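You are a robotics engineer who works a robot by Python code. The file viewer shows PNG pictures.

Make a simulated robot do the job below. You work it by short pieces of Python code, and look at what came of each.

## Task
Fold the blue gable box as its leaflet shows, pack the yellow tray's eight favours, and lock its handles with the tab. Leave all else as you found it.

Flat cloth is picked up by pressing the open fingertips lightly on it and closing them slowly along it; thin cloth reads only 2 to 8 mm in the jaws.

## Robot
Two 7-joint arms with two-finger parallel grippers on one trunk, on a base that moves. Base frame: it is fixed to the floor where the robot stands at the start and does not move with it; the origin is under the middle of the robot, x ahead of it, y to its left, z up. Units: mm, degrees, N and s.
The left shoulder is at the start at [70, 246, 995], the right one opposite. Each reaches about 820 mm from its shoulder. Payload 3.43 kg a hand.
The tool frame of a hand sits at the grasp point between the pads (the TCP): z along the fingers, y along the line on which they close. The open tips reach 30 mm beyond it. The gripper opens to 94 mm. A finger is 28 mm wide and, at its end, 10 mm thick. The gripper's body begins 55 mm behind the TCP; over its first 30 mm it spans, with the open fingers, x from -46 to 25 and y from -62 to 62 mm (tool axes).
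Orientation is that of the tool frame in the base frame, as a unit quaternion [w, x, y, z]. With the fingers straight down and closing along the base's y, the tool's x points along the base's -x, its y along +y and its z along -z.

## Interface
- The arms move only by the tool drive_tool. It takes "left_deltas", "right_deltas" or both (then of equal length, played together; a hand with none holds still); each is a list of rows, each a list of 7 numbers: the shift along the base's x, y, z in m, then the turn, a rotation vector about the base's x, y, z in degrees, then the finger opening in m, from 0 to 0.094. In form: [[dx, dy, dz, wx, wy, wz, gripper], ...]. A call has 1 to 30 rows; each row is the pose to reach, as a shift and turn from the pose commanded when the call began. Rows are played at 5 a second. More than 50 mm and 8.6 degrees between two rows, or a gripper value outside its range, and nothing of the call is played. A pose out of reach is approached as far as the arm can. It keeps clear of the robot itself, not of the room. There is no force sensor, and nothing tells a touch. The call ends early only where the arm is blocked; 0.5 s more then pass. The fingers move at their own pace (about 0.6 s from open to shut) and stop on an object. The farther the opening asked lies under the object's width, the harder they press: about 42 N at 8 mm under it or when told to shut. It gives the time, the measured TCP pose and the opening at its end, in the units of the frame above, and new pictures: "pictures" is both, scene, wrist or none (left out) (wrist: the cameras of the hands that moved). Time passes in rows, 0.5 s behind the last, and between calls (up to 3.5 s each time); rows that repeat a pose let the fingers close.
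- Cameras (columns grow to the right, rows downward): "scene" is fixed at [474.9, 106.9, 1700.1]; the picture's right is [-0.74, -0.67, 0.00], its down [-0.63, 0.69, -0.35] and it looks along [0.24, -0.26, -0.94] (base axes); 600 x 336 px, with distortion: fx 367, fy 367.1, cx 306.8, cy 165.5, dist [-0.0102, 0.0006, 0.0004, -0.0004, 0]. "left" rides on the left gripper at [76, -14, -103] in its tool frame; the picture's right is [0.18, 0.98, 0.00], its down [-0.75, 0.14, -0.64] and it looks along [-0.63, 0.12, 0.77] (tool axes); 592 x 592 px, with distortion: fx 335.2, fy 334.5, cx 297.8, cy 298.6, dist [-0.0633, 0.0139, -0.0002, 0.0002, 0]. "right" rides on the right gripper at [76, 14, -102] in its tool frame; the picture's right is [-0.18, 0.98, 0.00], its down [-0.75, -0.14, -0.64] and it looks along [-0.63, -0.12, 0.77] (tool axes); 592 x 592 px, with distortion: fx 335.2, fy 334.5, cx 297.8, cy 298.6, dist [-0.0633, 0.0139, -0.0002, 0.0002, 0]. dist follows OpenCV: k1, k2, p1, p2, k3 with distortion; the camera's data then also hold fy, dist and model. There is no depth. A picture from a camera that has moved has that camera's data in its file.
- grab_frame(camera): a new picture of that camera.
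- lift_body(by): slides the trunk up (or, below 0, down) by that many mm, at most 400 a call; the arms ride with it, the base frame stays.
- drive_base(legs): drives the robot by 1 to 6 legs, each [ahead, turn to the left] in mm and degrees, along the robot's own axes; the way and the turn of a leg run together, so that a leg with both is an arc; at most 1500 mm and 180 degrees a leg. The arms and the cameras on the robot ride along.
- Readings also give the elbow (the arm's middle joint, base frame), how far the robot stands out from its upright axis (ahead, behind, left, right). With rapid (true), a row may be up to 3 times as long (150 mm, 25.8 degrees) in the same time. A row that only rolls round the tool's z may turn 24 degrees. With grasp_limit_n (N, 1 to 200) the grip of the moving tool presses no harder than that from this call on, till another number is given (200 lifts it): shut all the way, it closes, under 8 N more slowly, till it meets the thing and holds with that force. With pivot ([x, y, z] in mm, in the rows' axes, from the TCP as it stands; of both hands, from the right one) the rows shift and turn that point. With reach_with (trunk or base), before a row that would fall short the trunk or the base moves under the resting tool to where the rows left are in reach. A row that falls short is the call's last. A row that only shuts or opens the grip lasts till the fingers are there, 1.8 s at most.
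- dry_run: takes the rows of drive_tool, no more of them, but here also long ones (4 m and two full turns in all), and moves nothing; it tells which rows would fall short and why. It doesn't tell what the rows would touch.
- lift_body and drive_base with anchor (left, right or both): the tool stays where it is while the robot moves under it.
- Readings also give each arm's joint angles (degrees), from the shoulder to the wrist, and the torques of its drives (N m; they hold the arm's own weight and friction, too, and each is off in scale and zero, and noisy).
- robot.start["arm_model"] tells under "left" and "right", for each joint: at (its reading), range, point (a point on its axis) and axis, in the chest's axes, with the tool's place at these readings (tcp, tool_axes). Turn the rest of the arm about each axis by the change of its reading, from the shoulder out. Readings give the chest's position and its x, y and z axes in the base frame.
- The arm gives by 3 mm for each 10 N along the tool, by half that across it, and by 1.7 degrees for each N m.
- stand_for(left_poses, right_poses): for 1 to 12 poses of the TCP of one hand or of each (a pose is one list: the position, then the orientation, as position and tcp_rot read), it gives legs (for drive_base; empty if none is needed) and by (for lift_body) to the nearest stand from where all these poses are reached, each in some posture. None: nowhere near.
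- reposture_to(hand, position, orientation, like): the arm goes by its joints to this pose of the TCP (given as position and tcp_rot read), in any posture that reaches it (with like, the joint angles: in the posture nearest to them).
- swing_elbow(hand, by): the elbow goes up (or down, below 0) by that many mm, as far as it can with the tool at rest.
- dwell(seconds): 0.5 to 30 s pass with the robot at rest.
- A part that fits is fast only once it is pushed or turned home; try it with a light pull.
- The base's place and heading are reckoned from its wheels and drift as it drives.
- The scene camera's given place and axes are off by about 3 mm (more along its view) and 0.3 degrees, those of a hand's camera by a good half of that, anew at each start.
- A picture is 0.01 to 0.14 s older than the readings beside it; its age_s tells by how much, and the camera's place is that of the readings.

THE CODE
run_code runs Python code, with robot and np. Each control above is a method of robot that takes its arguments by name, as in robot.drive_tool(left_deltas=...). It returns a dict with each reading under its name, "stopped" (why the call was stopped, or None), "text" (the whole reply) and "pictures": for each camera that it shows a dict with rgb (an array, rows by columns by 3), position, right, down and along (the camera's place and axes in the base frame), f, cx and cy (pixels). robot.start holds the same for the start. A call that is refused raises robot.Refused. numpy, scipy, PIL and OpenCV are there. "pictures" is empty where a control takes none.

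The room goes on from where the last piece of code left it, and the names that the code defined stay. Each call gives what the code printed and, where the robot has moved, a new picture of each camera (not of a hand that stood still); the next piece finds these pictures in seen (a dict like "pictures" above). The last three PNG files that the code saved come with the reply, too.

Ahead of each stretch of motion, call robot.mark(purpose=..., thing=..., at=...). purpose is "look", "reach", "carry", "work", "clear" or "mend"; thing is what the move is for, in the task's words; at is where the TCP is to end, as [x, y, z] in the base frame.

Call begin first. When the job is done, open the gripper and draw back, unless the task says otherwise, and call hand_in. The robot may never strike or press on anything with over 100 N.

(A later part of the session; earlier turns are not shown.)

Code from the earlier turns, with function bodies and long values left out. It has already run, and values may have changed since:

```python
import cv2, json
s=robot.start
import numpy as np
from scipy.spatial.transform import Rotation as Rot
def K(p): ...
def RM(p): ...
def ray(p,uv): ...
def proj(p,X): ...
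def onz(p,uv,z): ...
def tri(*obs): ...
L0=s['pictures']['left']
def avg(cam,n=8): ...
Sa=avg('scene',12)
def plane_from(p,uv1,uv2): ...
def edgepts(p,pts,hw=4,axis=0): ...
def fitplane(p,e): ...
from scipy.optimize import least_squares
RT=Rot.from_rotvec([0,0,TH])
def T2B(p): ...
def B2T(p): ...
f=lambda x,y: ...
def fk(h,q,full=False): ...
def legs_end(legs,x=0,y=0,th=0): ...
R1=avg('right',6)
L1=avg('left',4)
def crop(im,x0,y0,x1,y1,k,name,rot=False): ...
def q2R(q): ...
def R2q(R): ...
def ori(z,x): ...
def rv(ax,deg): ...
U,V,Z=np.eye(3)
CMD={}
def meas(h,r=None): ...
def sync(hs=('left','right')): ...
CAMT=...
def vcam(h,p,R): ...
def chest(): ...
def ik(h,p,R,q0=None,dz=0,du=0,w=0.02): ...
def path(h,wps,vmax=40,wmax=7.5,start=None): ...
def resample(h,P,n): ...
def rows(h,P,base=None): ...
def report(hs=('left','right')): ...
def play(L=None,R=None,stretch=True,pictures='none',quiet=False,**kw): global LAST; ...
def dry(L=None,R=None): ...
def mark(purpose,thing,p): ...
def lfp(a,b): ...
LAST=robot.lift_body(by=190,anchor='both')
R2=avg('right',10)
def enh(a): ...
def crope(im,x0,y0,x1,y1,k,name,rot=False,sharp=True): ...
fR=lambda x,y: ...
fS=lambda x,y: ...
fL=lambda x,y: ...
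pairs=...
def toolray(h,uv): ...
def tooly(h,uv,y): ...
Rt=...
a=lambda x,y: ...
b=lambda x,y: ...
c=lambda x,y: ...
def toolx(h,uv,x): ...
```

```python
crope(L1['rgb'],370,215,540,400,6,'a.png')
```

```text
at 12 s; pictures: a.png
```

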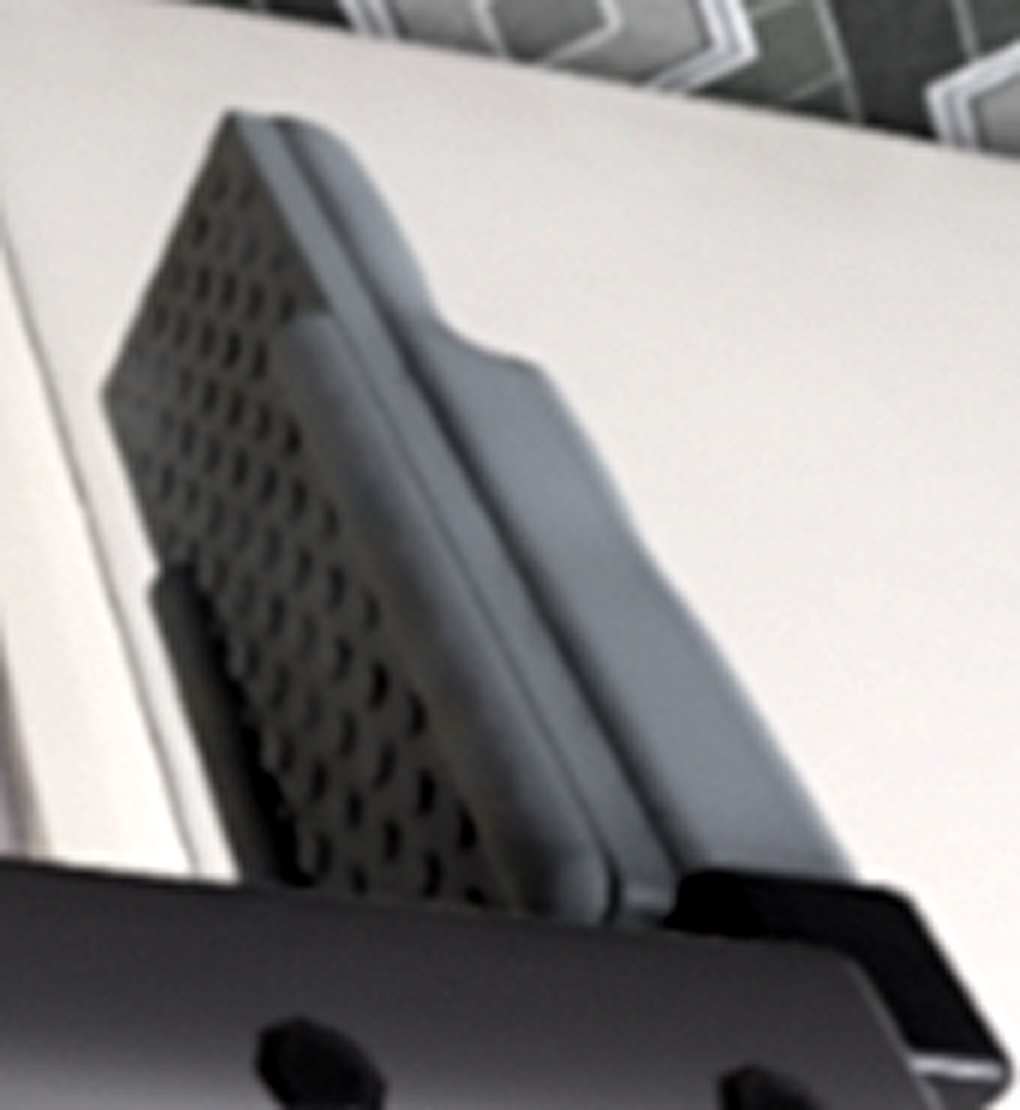

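```python
d_=lambda x,y:(370+x/6-.5,215+y/6-.5)
obs={'right':[(a(822,108),1,-1),(a(950,388),-1,-1),(b(113,97),1,1),(b(113,438),-1,1)],'left':[(c(1018,97),1,-1),(c(1022,435),-1,-1),(d_(230,112),1,1),(d_(102,390),-1,1)]}
NOM={'left':(np.array([76,-14,-102.5]),CAMT['left'][1]),'right':(np.array([76,14,-102.5]),CAMT['right'][1])}
Ki=K(R1);Di=np.array(R1['dist'])
def pcam(X,pos,M): return cv2.projectPoints(((np.array(X,float)-pos)@M.T).reshape(-1,3),np.zeros(3),np.zeros(3),Ki,Di)[0][:,0]
def res(z):
    out=[];w=z[12];L=z[13]
    for k,h in enumerate(('left','right')):
        dp=z[6*k:6*k+3];dr=z[6*k+3:6*k+6];M=Rot.from_rotvec(np.radians(dr)).apply(NOM[h][1])
        for uv,sx,sy in obs[h]: out+=list((pcam([sx*w,sy*47,L],NOM[h][0]+dp,M)[0]-uv)/0.5)
        out+=list(dp/1.8)+list(dr/0.25)
    return np.r_[out,(w-13.8)/1,(L-30)/0.5]
o=least_squares(res,np.r_[np.zeros(12),14,30]);print(np.round(o.x,2).tolist(),o.fun)
for k,h in enumerate(('left','right')):
    CAMT[h]=(NOM[h][0]+o.x[6*k:6*k+3],Rot.from_rotvec(np.radians(o.x[6*k+3:6*k+6])).apply(NOM[h][1]))
def side(h,t):  # fingers point inward and down, t deg from the vertical, camera on top
    sg=1 if h=='right' else -1;t=np.radians(t)
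    return ori([0,sg*np.sin(t),-np.cos(t)],[0,sg*np.cos(t),np.sin(t)])
def chain(h,P,**kw):
    q=None
    for p,R,g in P: q,e=ik(h,p,R,q,**kw)
    return q,e
for h,sg in (('left',1),('right',-1)):
    for t,p in ((45,[654,265+sg*120,950]),(45,[654,265+sg*60,895]),(70,[654,265+sg*68,850])):
        P=path(h,[(p,side(h,t),0)]);print(h,t,chain(h,P))
    dry(**{h[0].upper():path(h,[([654,265+sg*120,950],side(h,45),0),([654,265+sg*60,895],None,0),([654,265+sg*68,850],side(h,70),0)])})
```

```text
[-0.84, -0.11, 2.06, -0.23, -0.05, 0.2, -0.79, 1.1, 1.14, 0.29, 0.02, -0.32, 13.48, 29.75] [-0.1  0.4  0.6 -1.2 -0.5 -1.3  0.   2.3 -0.5 -0.1  1.1 -0.9 -0.2  0.8
  0.5 -0.6 -0.3  1.9  0.7  0.9 -0.9 -2.2 -0.4  0.6  0.6  1.2  0.1 -1.3
 -0.3 -0.5]
left 45 (array([139.4,  20.5,   6.8, 119.7,  56.9, -40.8,  51.3]), 0.0019523089196847962)
left 45 (array([124.6,  19.5,  18.5, 114.9,  58.6, -27.9,  43.3]), 0.0037916103712963725)
left 70 (array([101. ,  31.9,  24.2, 101.1,  66.6, -51.8,  31.9]), 0.0018807140285844216)
left 21 every row is in reach
right 45 (array([113.1,  58.6,  46.6, 119.7, -35.3, -37.9, 123.9]), 0.0017071384714585029)
right 45 (array([ 98.3,  47.3,  54. , 114.4, -47.9, -27.4, 130.1]), 0.002499618969616907)
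right 70 (array([ 65. ,  53.2,  74.9, 101.1,  -4.1, -36.8,  74. ]), 0.0037232358430425386)
right 25 every row is in reach
at 12 s; pictures: scene
```

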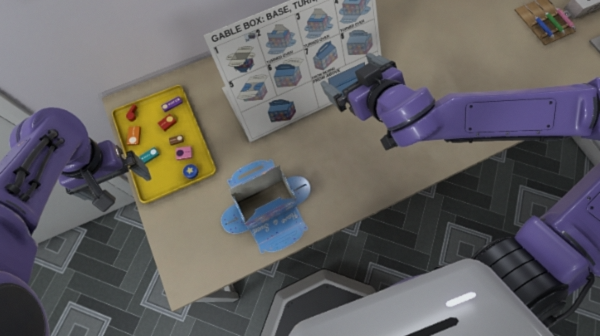

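```python
pl=[654,265+125,955];pr=[654,265-125,955]
mark('reach','side flaps of the base',pr)
PL=path('left',[(pl,side('left',45),94)]);PR=path('right',[(pr,side('right',45),94)],wmax=8.2)
print(len(PL),len(PR))
play(L=PL,R=PR)
def calcam(h,p,pose=None):
    pos,R=pose or meas(h);c=dict(p);RB=RT*R
    c['position']=T2B(pos)+RB.apply(CAMT[h][0]);c['right'],c['down'],c['along']=RB.apply(CAMT[h][1]);return c
def shot(h,n=6): return calcam(h,avg(h,n))
L3=shot('left');R3=shot('right');S3=avg('scene',4)
crope(L3['rgb'],130,0,480,330,4,'a.png');crope(R3['rgb'],120,0,470,330,4,'b.png')
```

```text
14 17
t 15.8 chest z 1184.9
left at [654.  388.5 956. ] err [-0.  -1.5  1. ] rot err [0.1 0.  0.2] w 93.9 q [140.5, 21.1, 6.3, 120.1, 55.8, -41.2, 52.6]
right at [653.3 138.2 955.4] err [-0.7 -1.8  0.4] rot err [-0.1 -0.1  0.1] w 94.1 q [115.3, 59.6, 45.0, 120.2, -34.1, -38.9, 123.2]
at 16 s; pictures: scene, right, left, a.png, b.png
```

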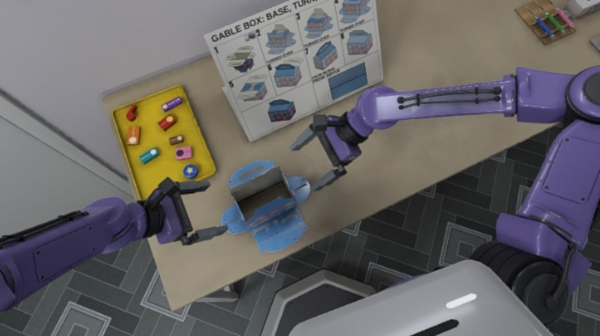

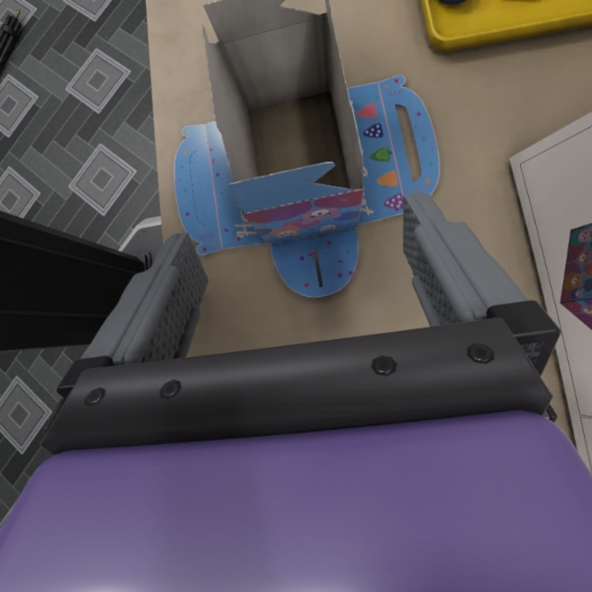

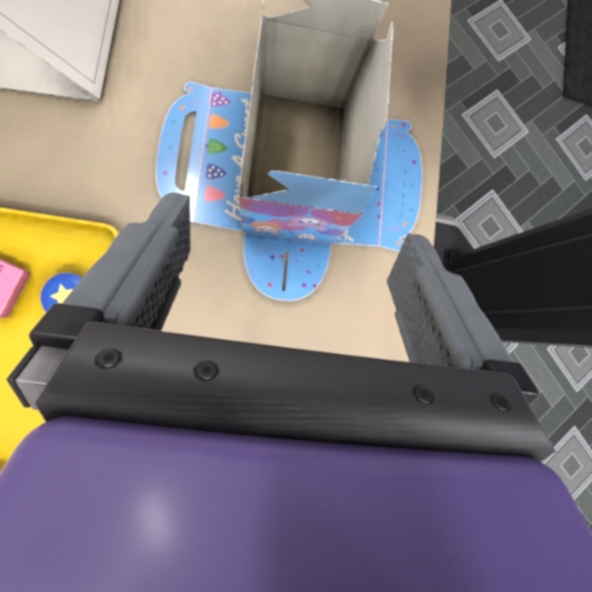

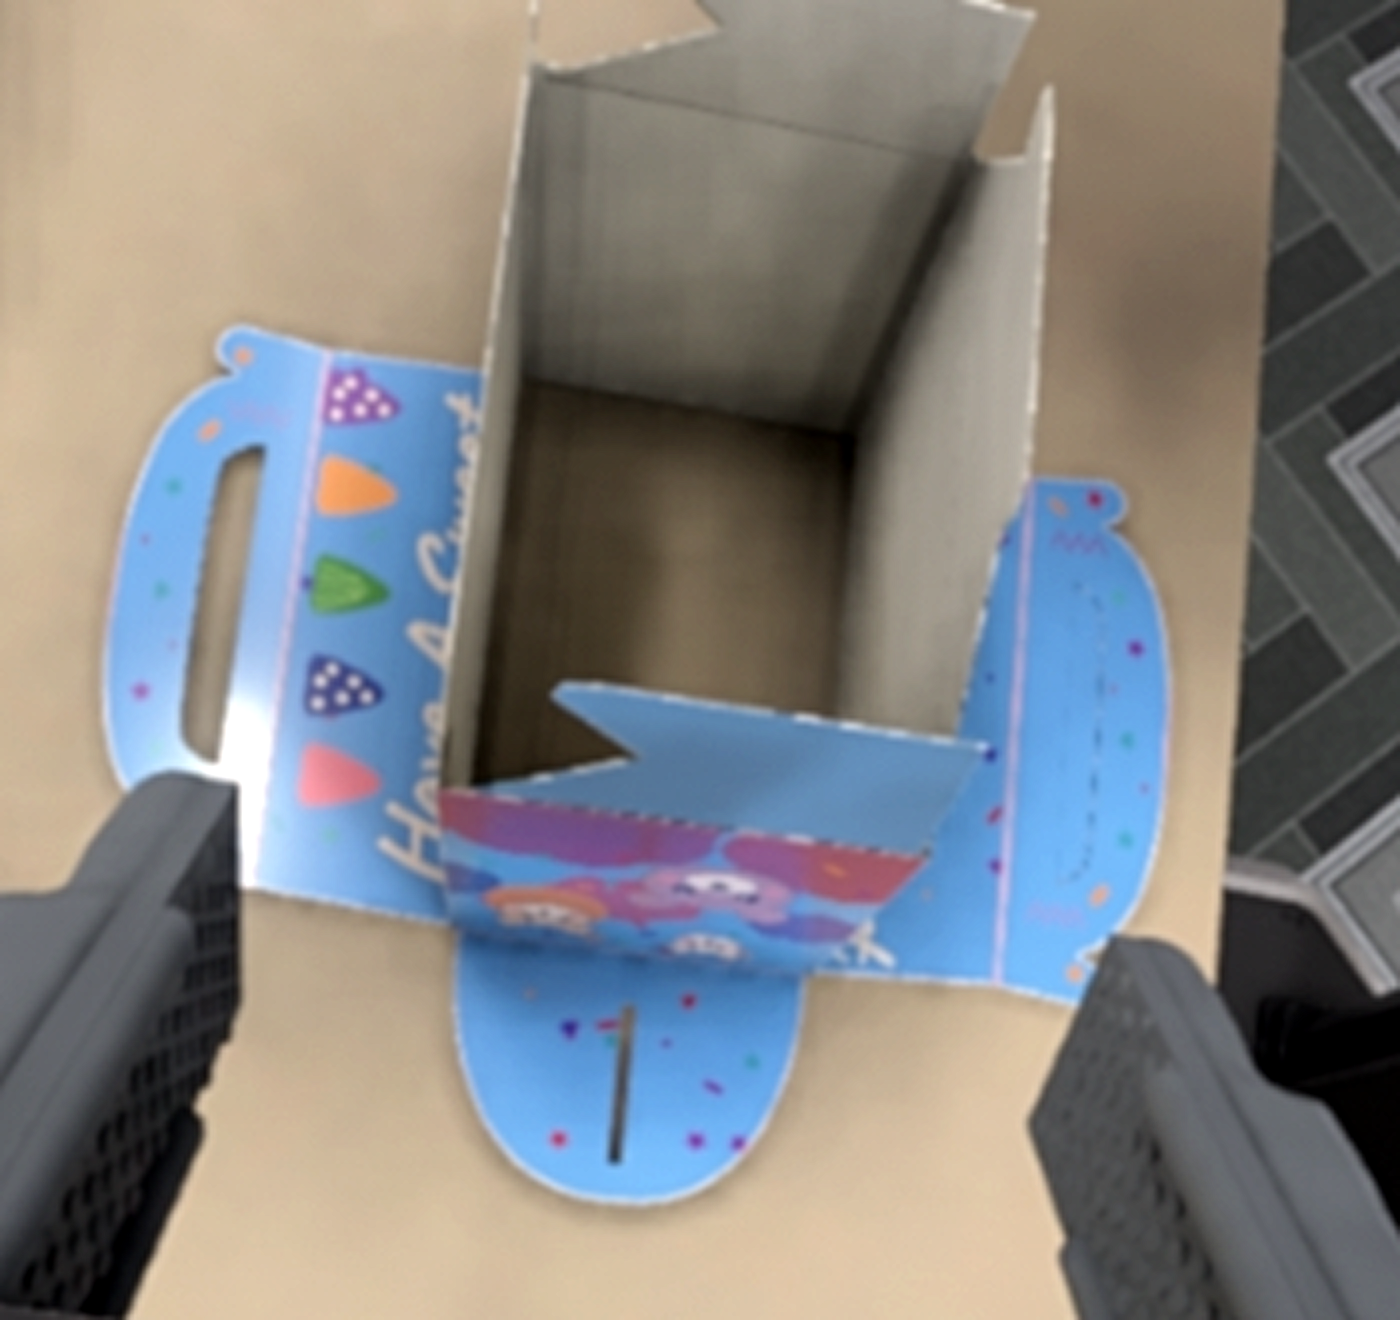

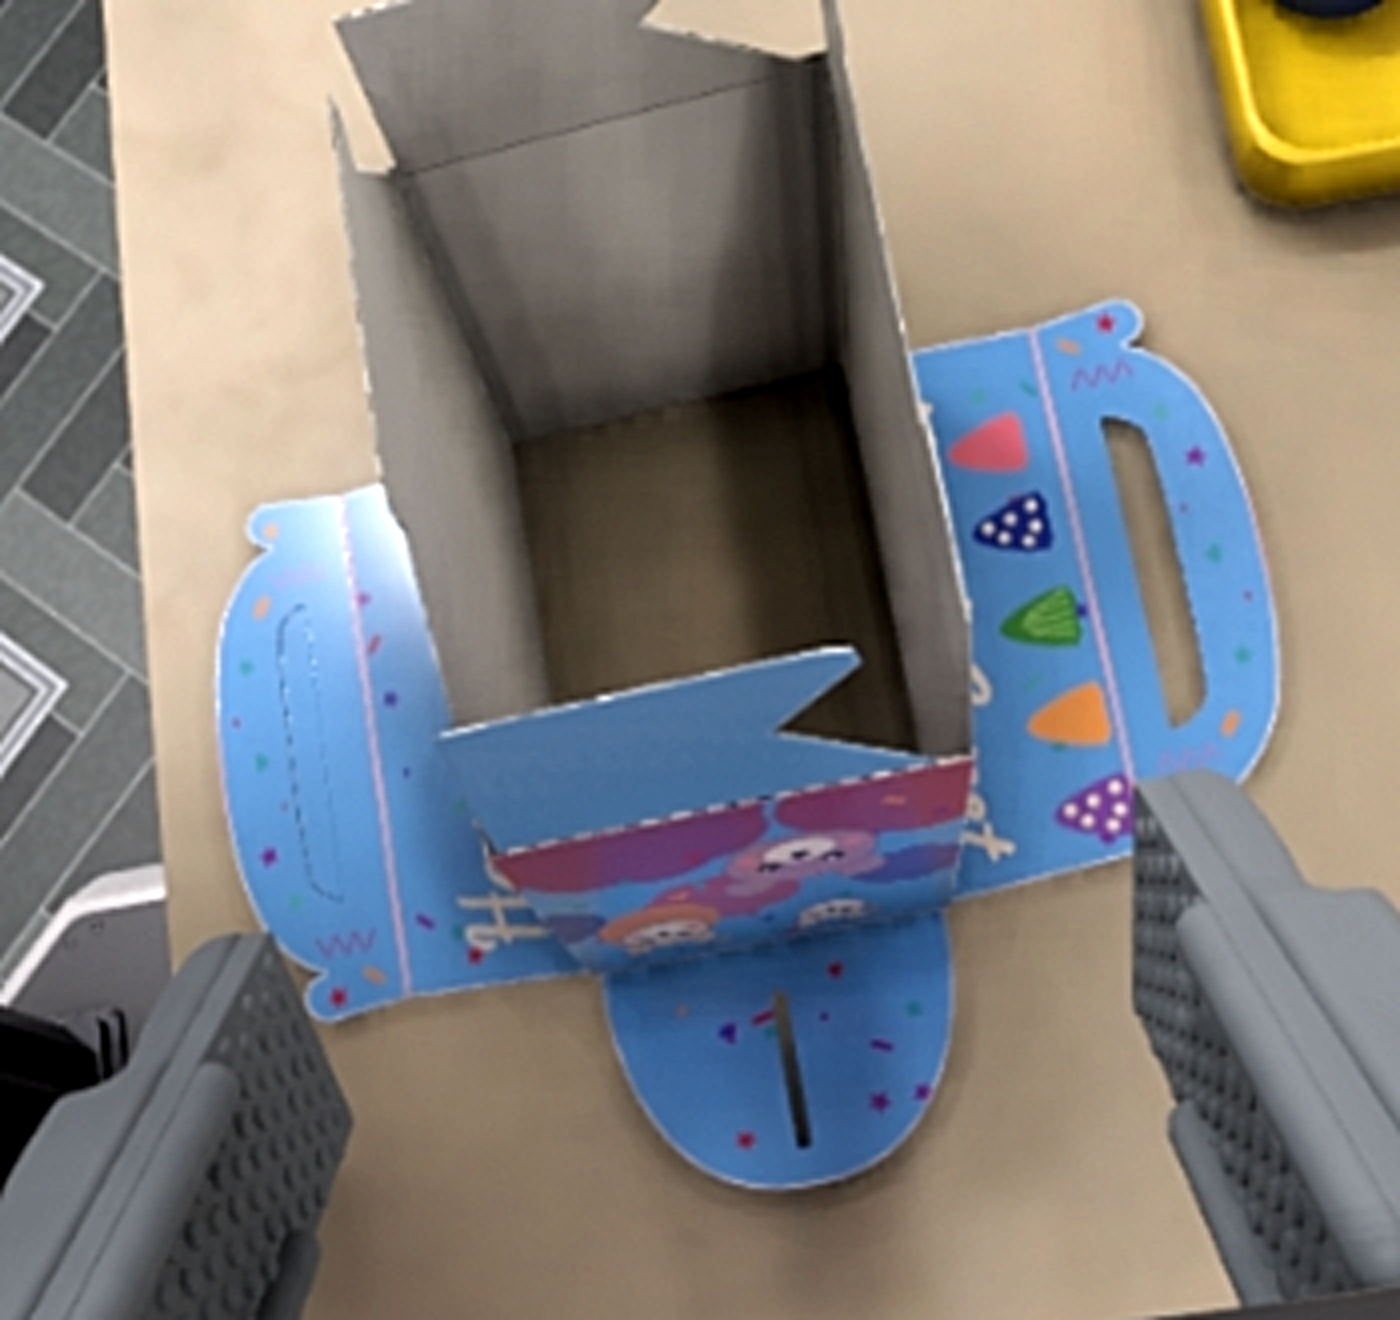

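```python
def triT(*o): X,e=tri(*o);return B2T(X),e
def onplane(p,uv,P0,n):
    o,d=ray(p,uv);o=B2T(o);d=B2T(d);n=np.array(n,float);return o+d*((np.array(P0)-o)@n)/(d@n)
def projT(p,X): return proj(p,T2B(X))
l=lambda x,y:(130+x/4-.5,y/4-.5);r_=lambda x,y:(120+x/4-.5,y/4-.5)
pp={'BRtop':((535,68),(972,757)),'FRtop':((975,158),(493,855)),'BLtop':((443,790),(828,57)),'FLtop':((932,850),(398,178)),'RfTF':((1035,12),(440,735)),'RfN':((722,30),(778,733)),'LfTF':((990,745),(335,22)),'LfN':((640,757),(640,22)),
'fstar':((1135,649),(269,856)),'fred':((1095,497),(339,997)),'for':((1099,895),(262,606)),'fdot':((989,753),(391,699)),'bstar':((141,691),(1196,456)),'bor':((209,430),(1231,722)),'bgreen':((174,486),(1242,655)),'holeR':((265,445),(1170,728)),'holeL':((218,763),(1102,416)),'bcreaseL':((255,885),(1035,331)),'fcreaseL':((997,985),(341,497)),'fcreaseR':((1030,480),(408,995)),'bdot':((307,583),(1083,610))}
G={}
for n,(x,y) in pp.items():
    G[n],e=triT((L3,l(*x)),(R3,r_(*y)));print(n,G[n],e)
```

```text
BRtop [691.7 201.3 877.6] [0.4, 0.4]
FRtop [614.6 198.5 877.3] [0.5, 0.5]
BLtop [686.9 329.5 876.8] [0.0, 0.0]
FLtop [609.4 325.4 876.6] [0.8, 0.8]
RfTF [616.9 204.3 909.8] [1.0, 1.0]
RfN [662.5 203.1 893.8] [0.9, 0.9]
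LfTF [611.8 321.9 909.3] [0.2, 0.2]
LfN [657.7 326.  893.7] [0.7, 0.7]
fstar [542.6 237.3 799.9] [0.1, 0.1]
fred [556.2 201.8 800.4] [0.2, 0.2]
for [546.  298.2 800.1] [0.2, 0.2]
fdot [574.9 269.4 799.4] [0.3, 0.3]
bstar [758.2 290.7 802.1] [0.5, 0.5]
bor [754.9 230.2 802.5] [0.3, 0.3]
bgreen [759.7 244.4 802.5] [0.4, 0.4]
holeR [742.7 231.1 802.1] [0.4, 0.4]
holeL [740.2 303.6 802.3] [0.4, 0.4]
bcreaseL [729.2 327.7 800.7] [0.0, 0.0]
fcreaseL [567.1 322.5 798.4] [0.4, 0.4]
fcreaseR [571.8 200.1 798.9] [0.1, 0.1]
bdot [729.1 260.4 801.4] [0.2, 0.2]
at 16 s; pictures: none, as the robot has not moved
```

```python
def shiftcmd(h,d): CMD[h]=(CMD[h][0]+np.array(d,float),CMD[h][1],CMD[h][2])
shiftcmd('left',[-0.3,-1.5,0.6]);shiftcmd('right',[-1.2,-1.8,0.3])
ZT=799.5
BO=np.array([650.6,263.7,877.3]);BR=rv(Z,2.4);HL=63.8;HW=38.6
def bx(p): return BO+BR.apply(np.array(p,float))
def xb(p): return BR.inv().apply(np.array(p,float)-BO)
for n,uv in (('tongN',(880,632)),('tongT',(913,667))):
    print(n,[xb(onplane(R1,fR(*uv),bx([-HW+k,0,0]),BR.apply(U))) for k in (0,3,6)])
def tcp_for(point,R,tp): return np.array(point,float)-R.apply(np.array(tp,float))
def sideflap(h,phis,t=45):
    sg=1 if h=='left' else -1;R=BR*side(h,t);W=[]
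    for ph in phis:
        s_,c_=np.sin(np.radians(ph)),np.cos(np.radians(ph))
        if ph<=t: p=tcp_for(bx([-3,sg*(HL-33*s_),33*c_]),R,[-2.5,0,30])
        else: p=tcp_for(bx([-3,sg*(HL-22*s_),22*c_]),R,[-13.5,0,30])
        W.append((p,R,0))
    return W
PP={}
for h in ('left','right'):
    W=sideflap(h,[5,20,33,45,60,75,90,100,108,108]);R=W[0][1]
    pre=W[0][0]-R.apply([0,0,10])
    up=W[-1][0]+[0,0,22]-R.apply([0,0,38])
    PP[h]=path(h,[(pre,R,0,14)]),path(h,W+[(up,R,0,20)],start=(pre,R,0))
    print(h,[xb(p[0]).round().tolist() for p in PP[h][0]+PP[h][1]])
mark('reach','side flaps of the base',PP['right'][0][-1][0])
play(L=PP['left'][0],R=PP['right'][0])
L4=shot('left',3);R4=shot('right',3)
```

```text
tongN [array([-38.6,  26.9,  43.5]), array([-35.6,  30. ,  38.3]), array([-32.6,  33.2,  33. ])]
tongT [array([-38.6,  25.5,  56.9]), array([-35.6,  28.7,  52. ]), array([-32.6,  31.8,  47. ])]
left [[5.0, 112.0, 73.0], [1.0, 100.0, 68.0], [-3.0, 87.0, 63.0], [-3.0, 80.0, 56.0], [-3.0, 72.0, 54.0], [-3.0, 65.0, 51.0], [-3.0, 60.0, 46.0], [-3.0, 56.0, 42.0], [-3.0, 54.0, 36.0], [-3.0, 53.0, 31.0], [-3.0, 54.0, 27.0], [-3.0, 55.0, 24.0], [-3.0, 55.0, 24.0], [-3.0, 64.0, 40.0], [-3.0, 72.0, 57.0], [-3.0, 81.0, 73.0]]
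right [[-3.0, -113.0, 73.0], [-3.0, -100.0, 68.0], [-3.0, -87.0, 63.0], [-3.0, -80.0, 56.0], [-3.0, -72.0, 54.0], [-3.0, -65.0, 51.0], [-3.0, -60.0, 46.0], [-3.0, -56.0, 42.0], [-3.0, -54.0, 36.0], [-3.0, -53.0, 31.0], [-3.0, -54.0, 27.0], [-3.0, -55.0, 24.0], [-3.0, -55.0, 24.0], [-3.0, -64.0, 40.0], [-3.0, -72.0, 57.0], [-3.0, -81.0, 73.0]]
t 17.0 chest z 1185.1
left at [645.6 352.  939.3] err [ 1.7  1.  -0.9] rot err [ 0.2  0.2 -0.2] w 0.0 q [136.3, 20.5, 12.6, 122.0, 60.4, -32.0, 46.7]
right at [651.4 177.  941.2] err [0.2 0.8 1. ] rot err [-0.2 -0.  -0.2] w 0.0 q [110.7, 51.5, 47.6, 118.3, -35.0, -33.5, 123.0]
at 17 s; pictures: scene, right, left
```

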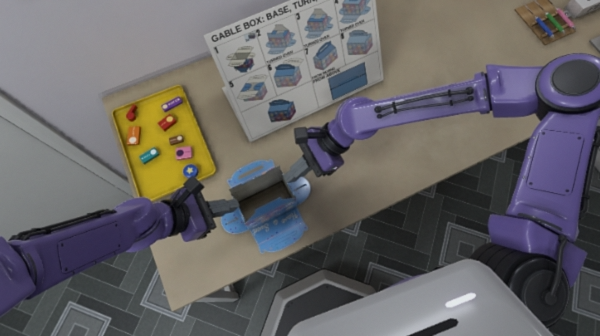

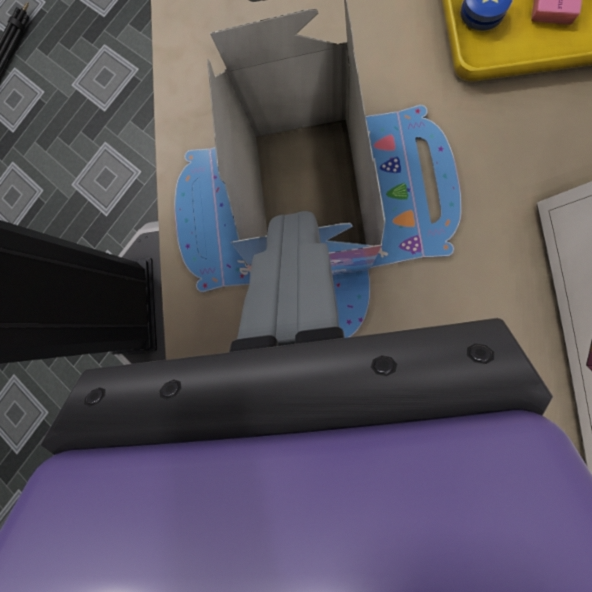

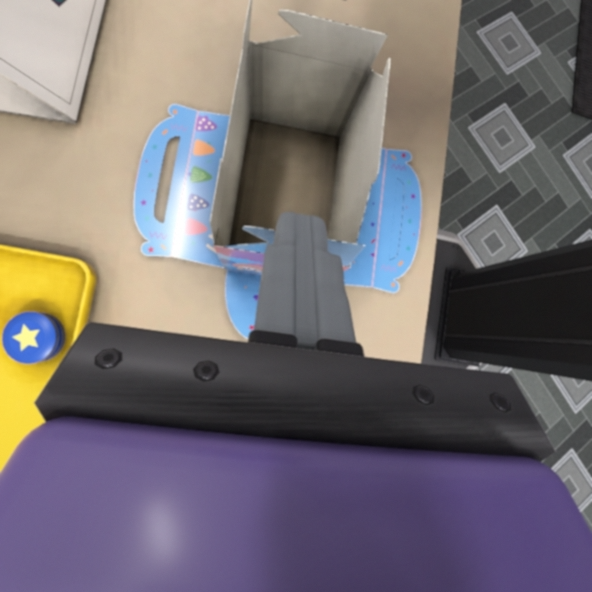

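```python
mark('work','side flaps of the base',PP['right'][1][9][0])
play(L=PP['left'][1][:10],R=PP['right'][1][:10])
L5=shot('left',3);R5=shot('right',3)
crope(R5['rgb'],130,0,480,330,3,'a.png')
```

```text
t 19.2 chest z 1185.0
left at [647.5 318.  899.8] err [ 2.2 -0.1 -1.5] rot err [ 0.1  0.1 -0.2] w 0.0 q [125.5, 20.3, 19.7, 117.7, 62.4, -24.2, 39.6]
right at [649.8 210.  900.9] err [-0.1  1.  -0.4] rot err [-0.1 -0.1 -0.1] w 0.0 q [103.3, 44.1, 49.0, 114.6, -39.0, -25.8, 122.3]
at 19 s; pictures: scene, right, left, a.png
```

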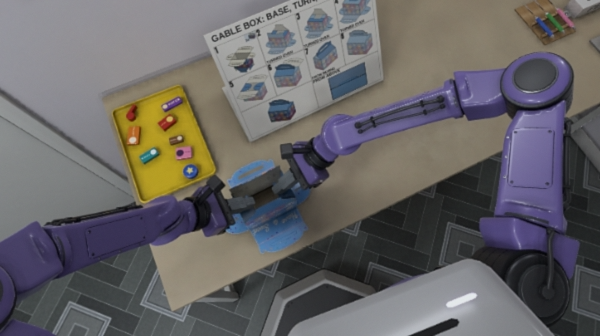

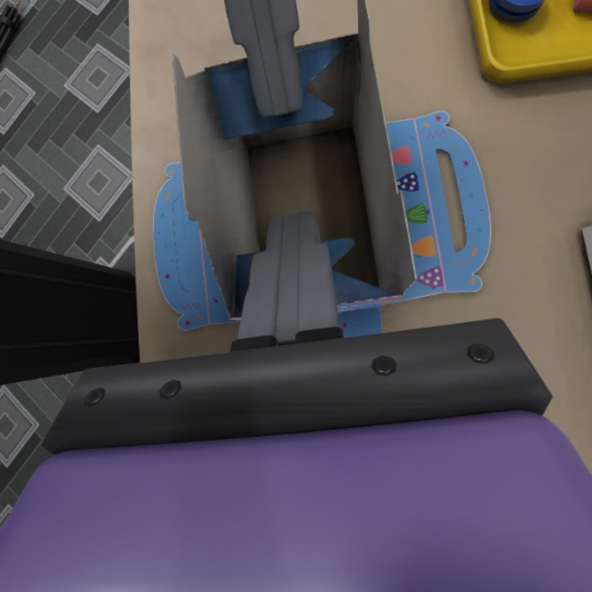

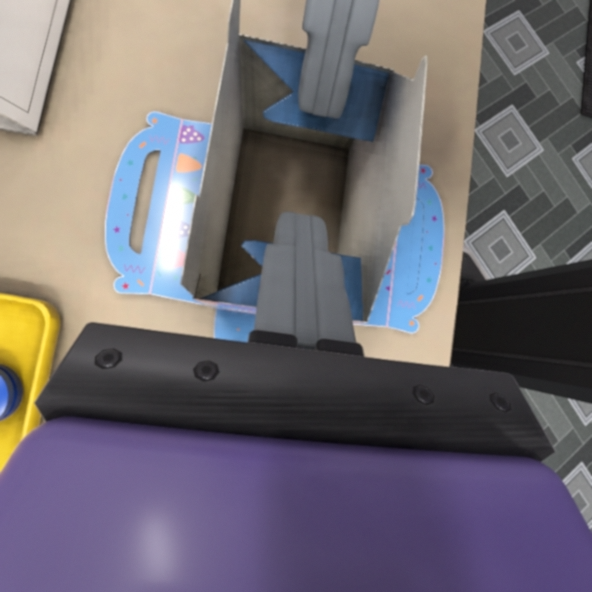

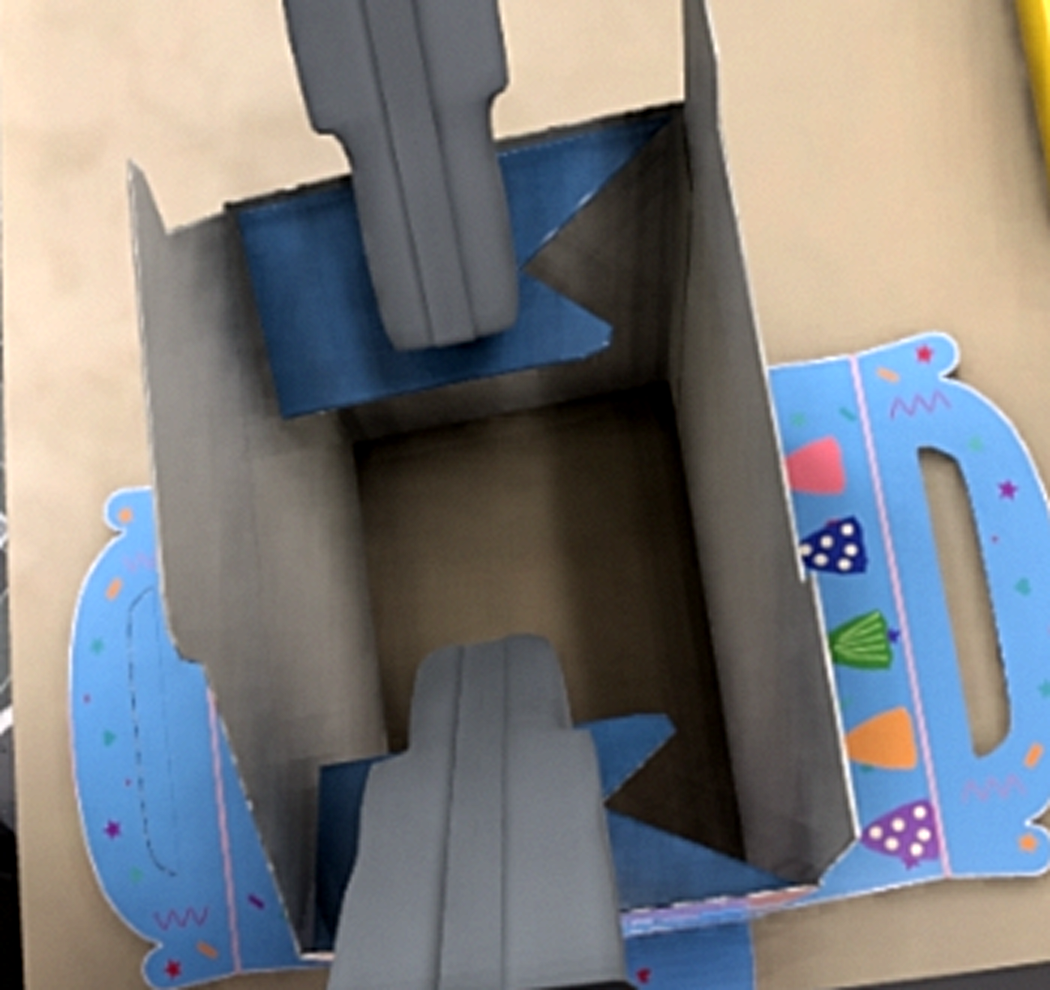

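```python
def ang(X,sg): q=xb(X);return q,round(float(np.degrees(np.arctan2(HL-sg*q[1],q[2]))),1),round(float(np.hypot(HL-sg*q[1],q[2])),1)
X,e=triT((R5,(130+283/3-.5,418/3-.5)),(L5,(361,257)));print(ang(X,1),e)
X,e=triT((R5,(130+320/3-.5,767/3-.5)),(L5,(376,141)));print(ang(X,-1),e)
mark('clear','side flaps of the base',PP['right'][1][-1][0])
play(L=PP['left'][1][10:],R=PP['right'][1][10:])
L6=shot('left',4);R6=shot('right',4)
crope(L6['rgb'],130,0,480,330,3,'a.png');crope(R6['rgb'],130,0,480,330,3,'b.png')
```

```text
(array([-35.3,  32.5, -11.5]), 110.2, 33.4) [0.4, 0.4]
(array([-36.3, -30.5, -12.3]), 110.3, 35.5) [0.5, 0.5]
t 20.3 chest z 1184.9
left at [644.1 346.7 949.6] err [-0.1  1.8 -0.5] rot err [-0.  -0.1 -0. ] w 0.0 q [138.0, 20.6, 13.2, 122.9, 59.6, -31.4, 48.4]
right at [650.9 182.6 950.8] err [-0.1  0.4  0.7] rot err [-0.2 -0.2 -0.3] w 0.0 q [112.3, 50.7, 47.5, 118.9, -34.7, -33.3, 124.4]
at 21 s; pictures: scene, right, left, a.png, b.png
```

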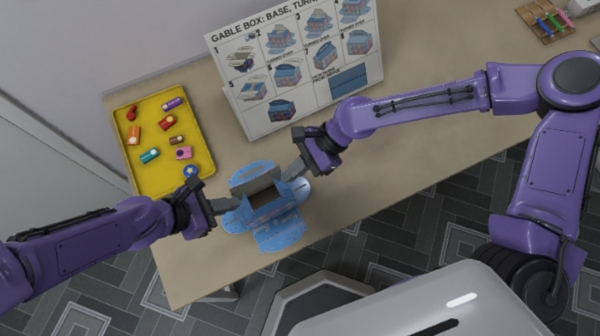

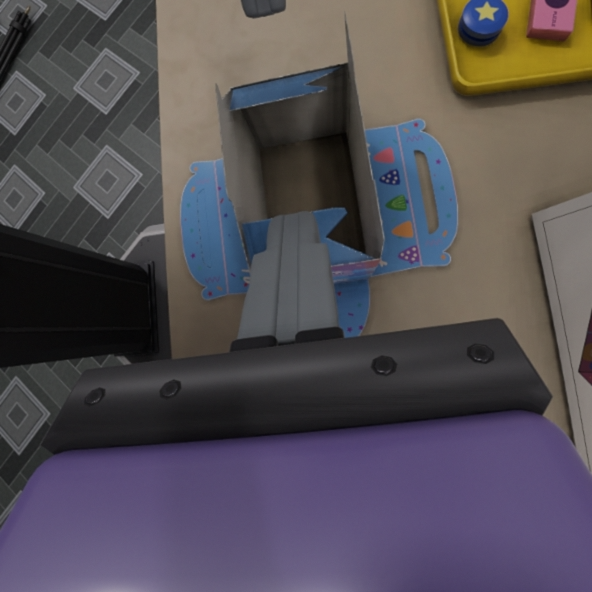

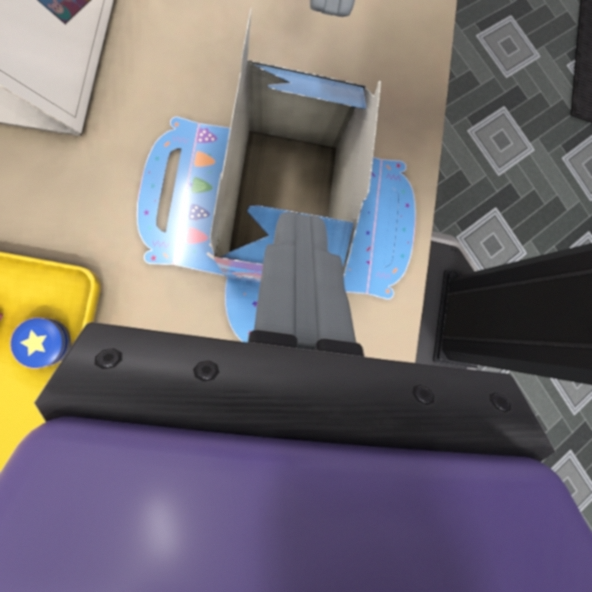

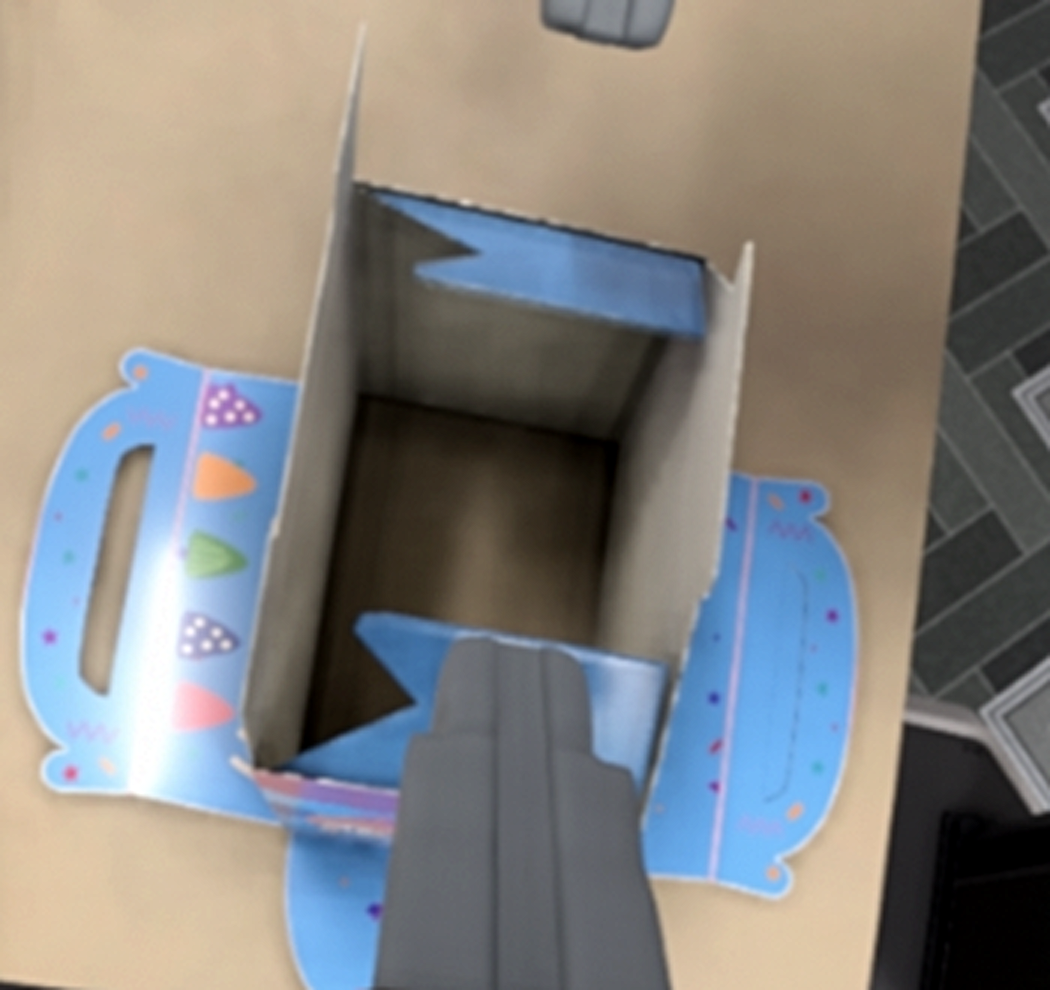

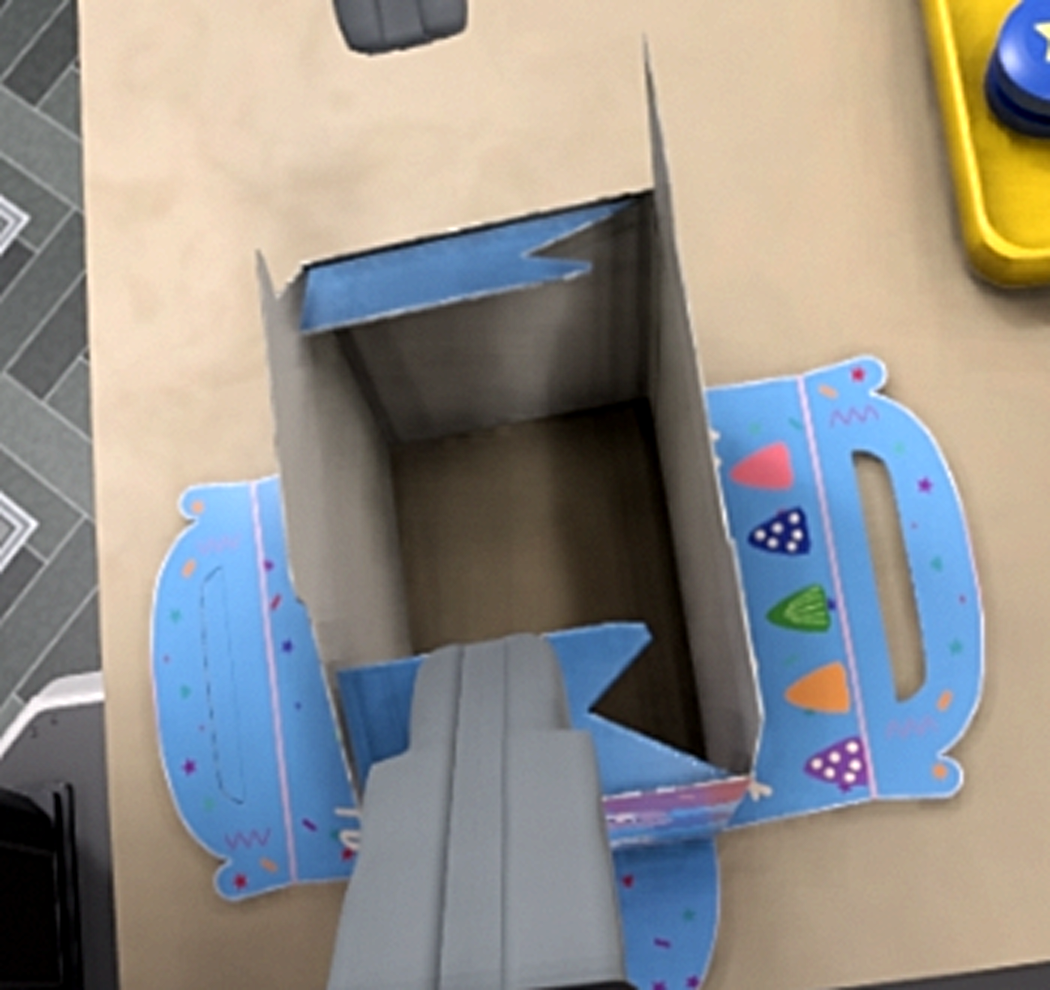

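```python
k3=lambda x,y:(130+x/3-.5,y/3-.5)
for sg,a_,b_ in ((1,(668,665),(300,333)),(-1,(703,337),(340,673)),(1,(415,702),(522,257)),(-1,(482,253),(593,710))):
    X,e=triT((L6,k3(*a_)),(R6,k3(*b_)));print(ang(X,sg),e)
for n,a_,b_ in (('notchflap R corner',(363,25),(763,717)),('notchflap L corner',(243,735),(645,35)),('tongue R',(750,243),(298,598)),('tongue L',(712,595),(258,252))):
    X,e=triT((L6,k3(*a_)),(R6,k3(*b_)));print(n,xb(X),e)
crope(R1['rgb'],370,180,570,310,8,'a.png')
crope(R2['rgb'],222,165,300,210,18,'b.png',True)
crope(R2['rgb'],132,168,210,213,18,'c.png',True)
```

```text
(array([-36. ,  36.2,  17.2]), 58.1, 32.6) [0.1, 0.1]
(array([-36.6, -34.3,  14.3]), 64.2, 32.8) [0.2, 0.2]
(array([ 9.9, 48.7,  9.1]), 59.1, 17.6) [0.1, 0.1]
(array([ 10.1, -47.8,   7.6]), 64.8, 17.7) [0.6, 0.6]
notchflap R corner [ 36.4 -61.8  39.6] [0.6, 0.6]
notchflap L corner [37.  65.9 36.5] [0.6, 0.6]
tongue R [-34.7 -31.1  44.7] [0.6, 0.6]
tongue L [-34.9  33.   44.3] [0.0, 0.0]
at 21 s; pictures: a.png, b.png, c.png
```

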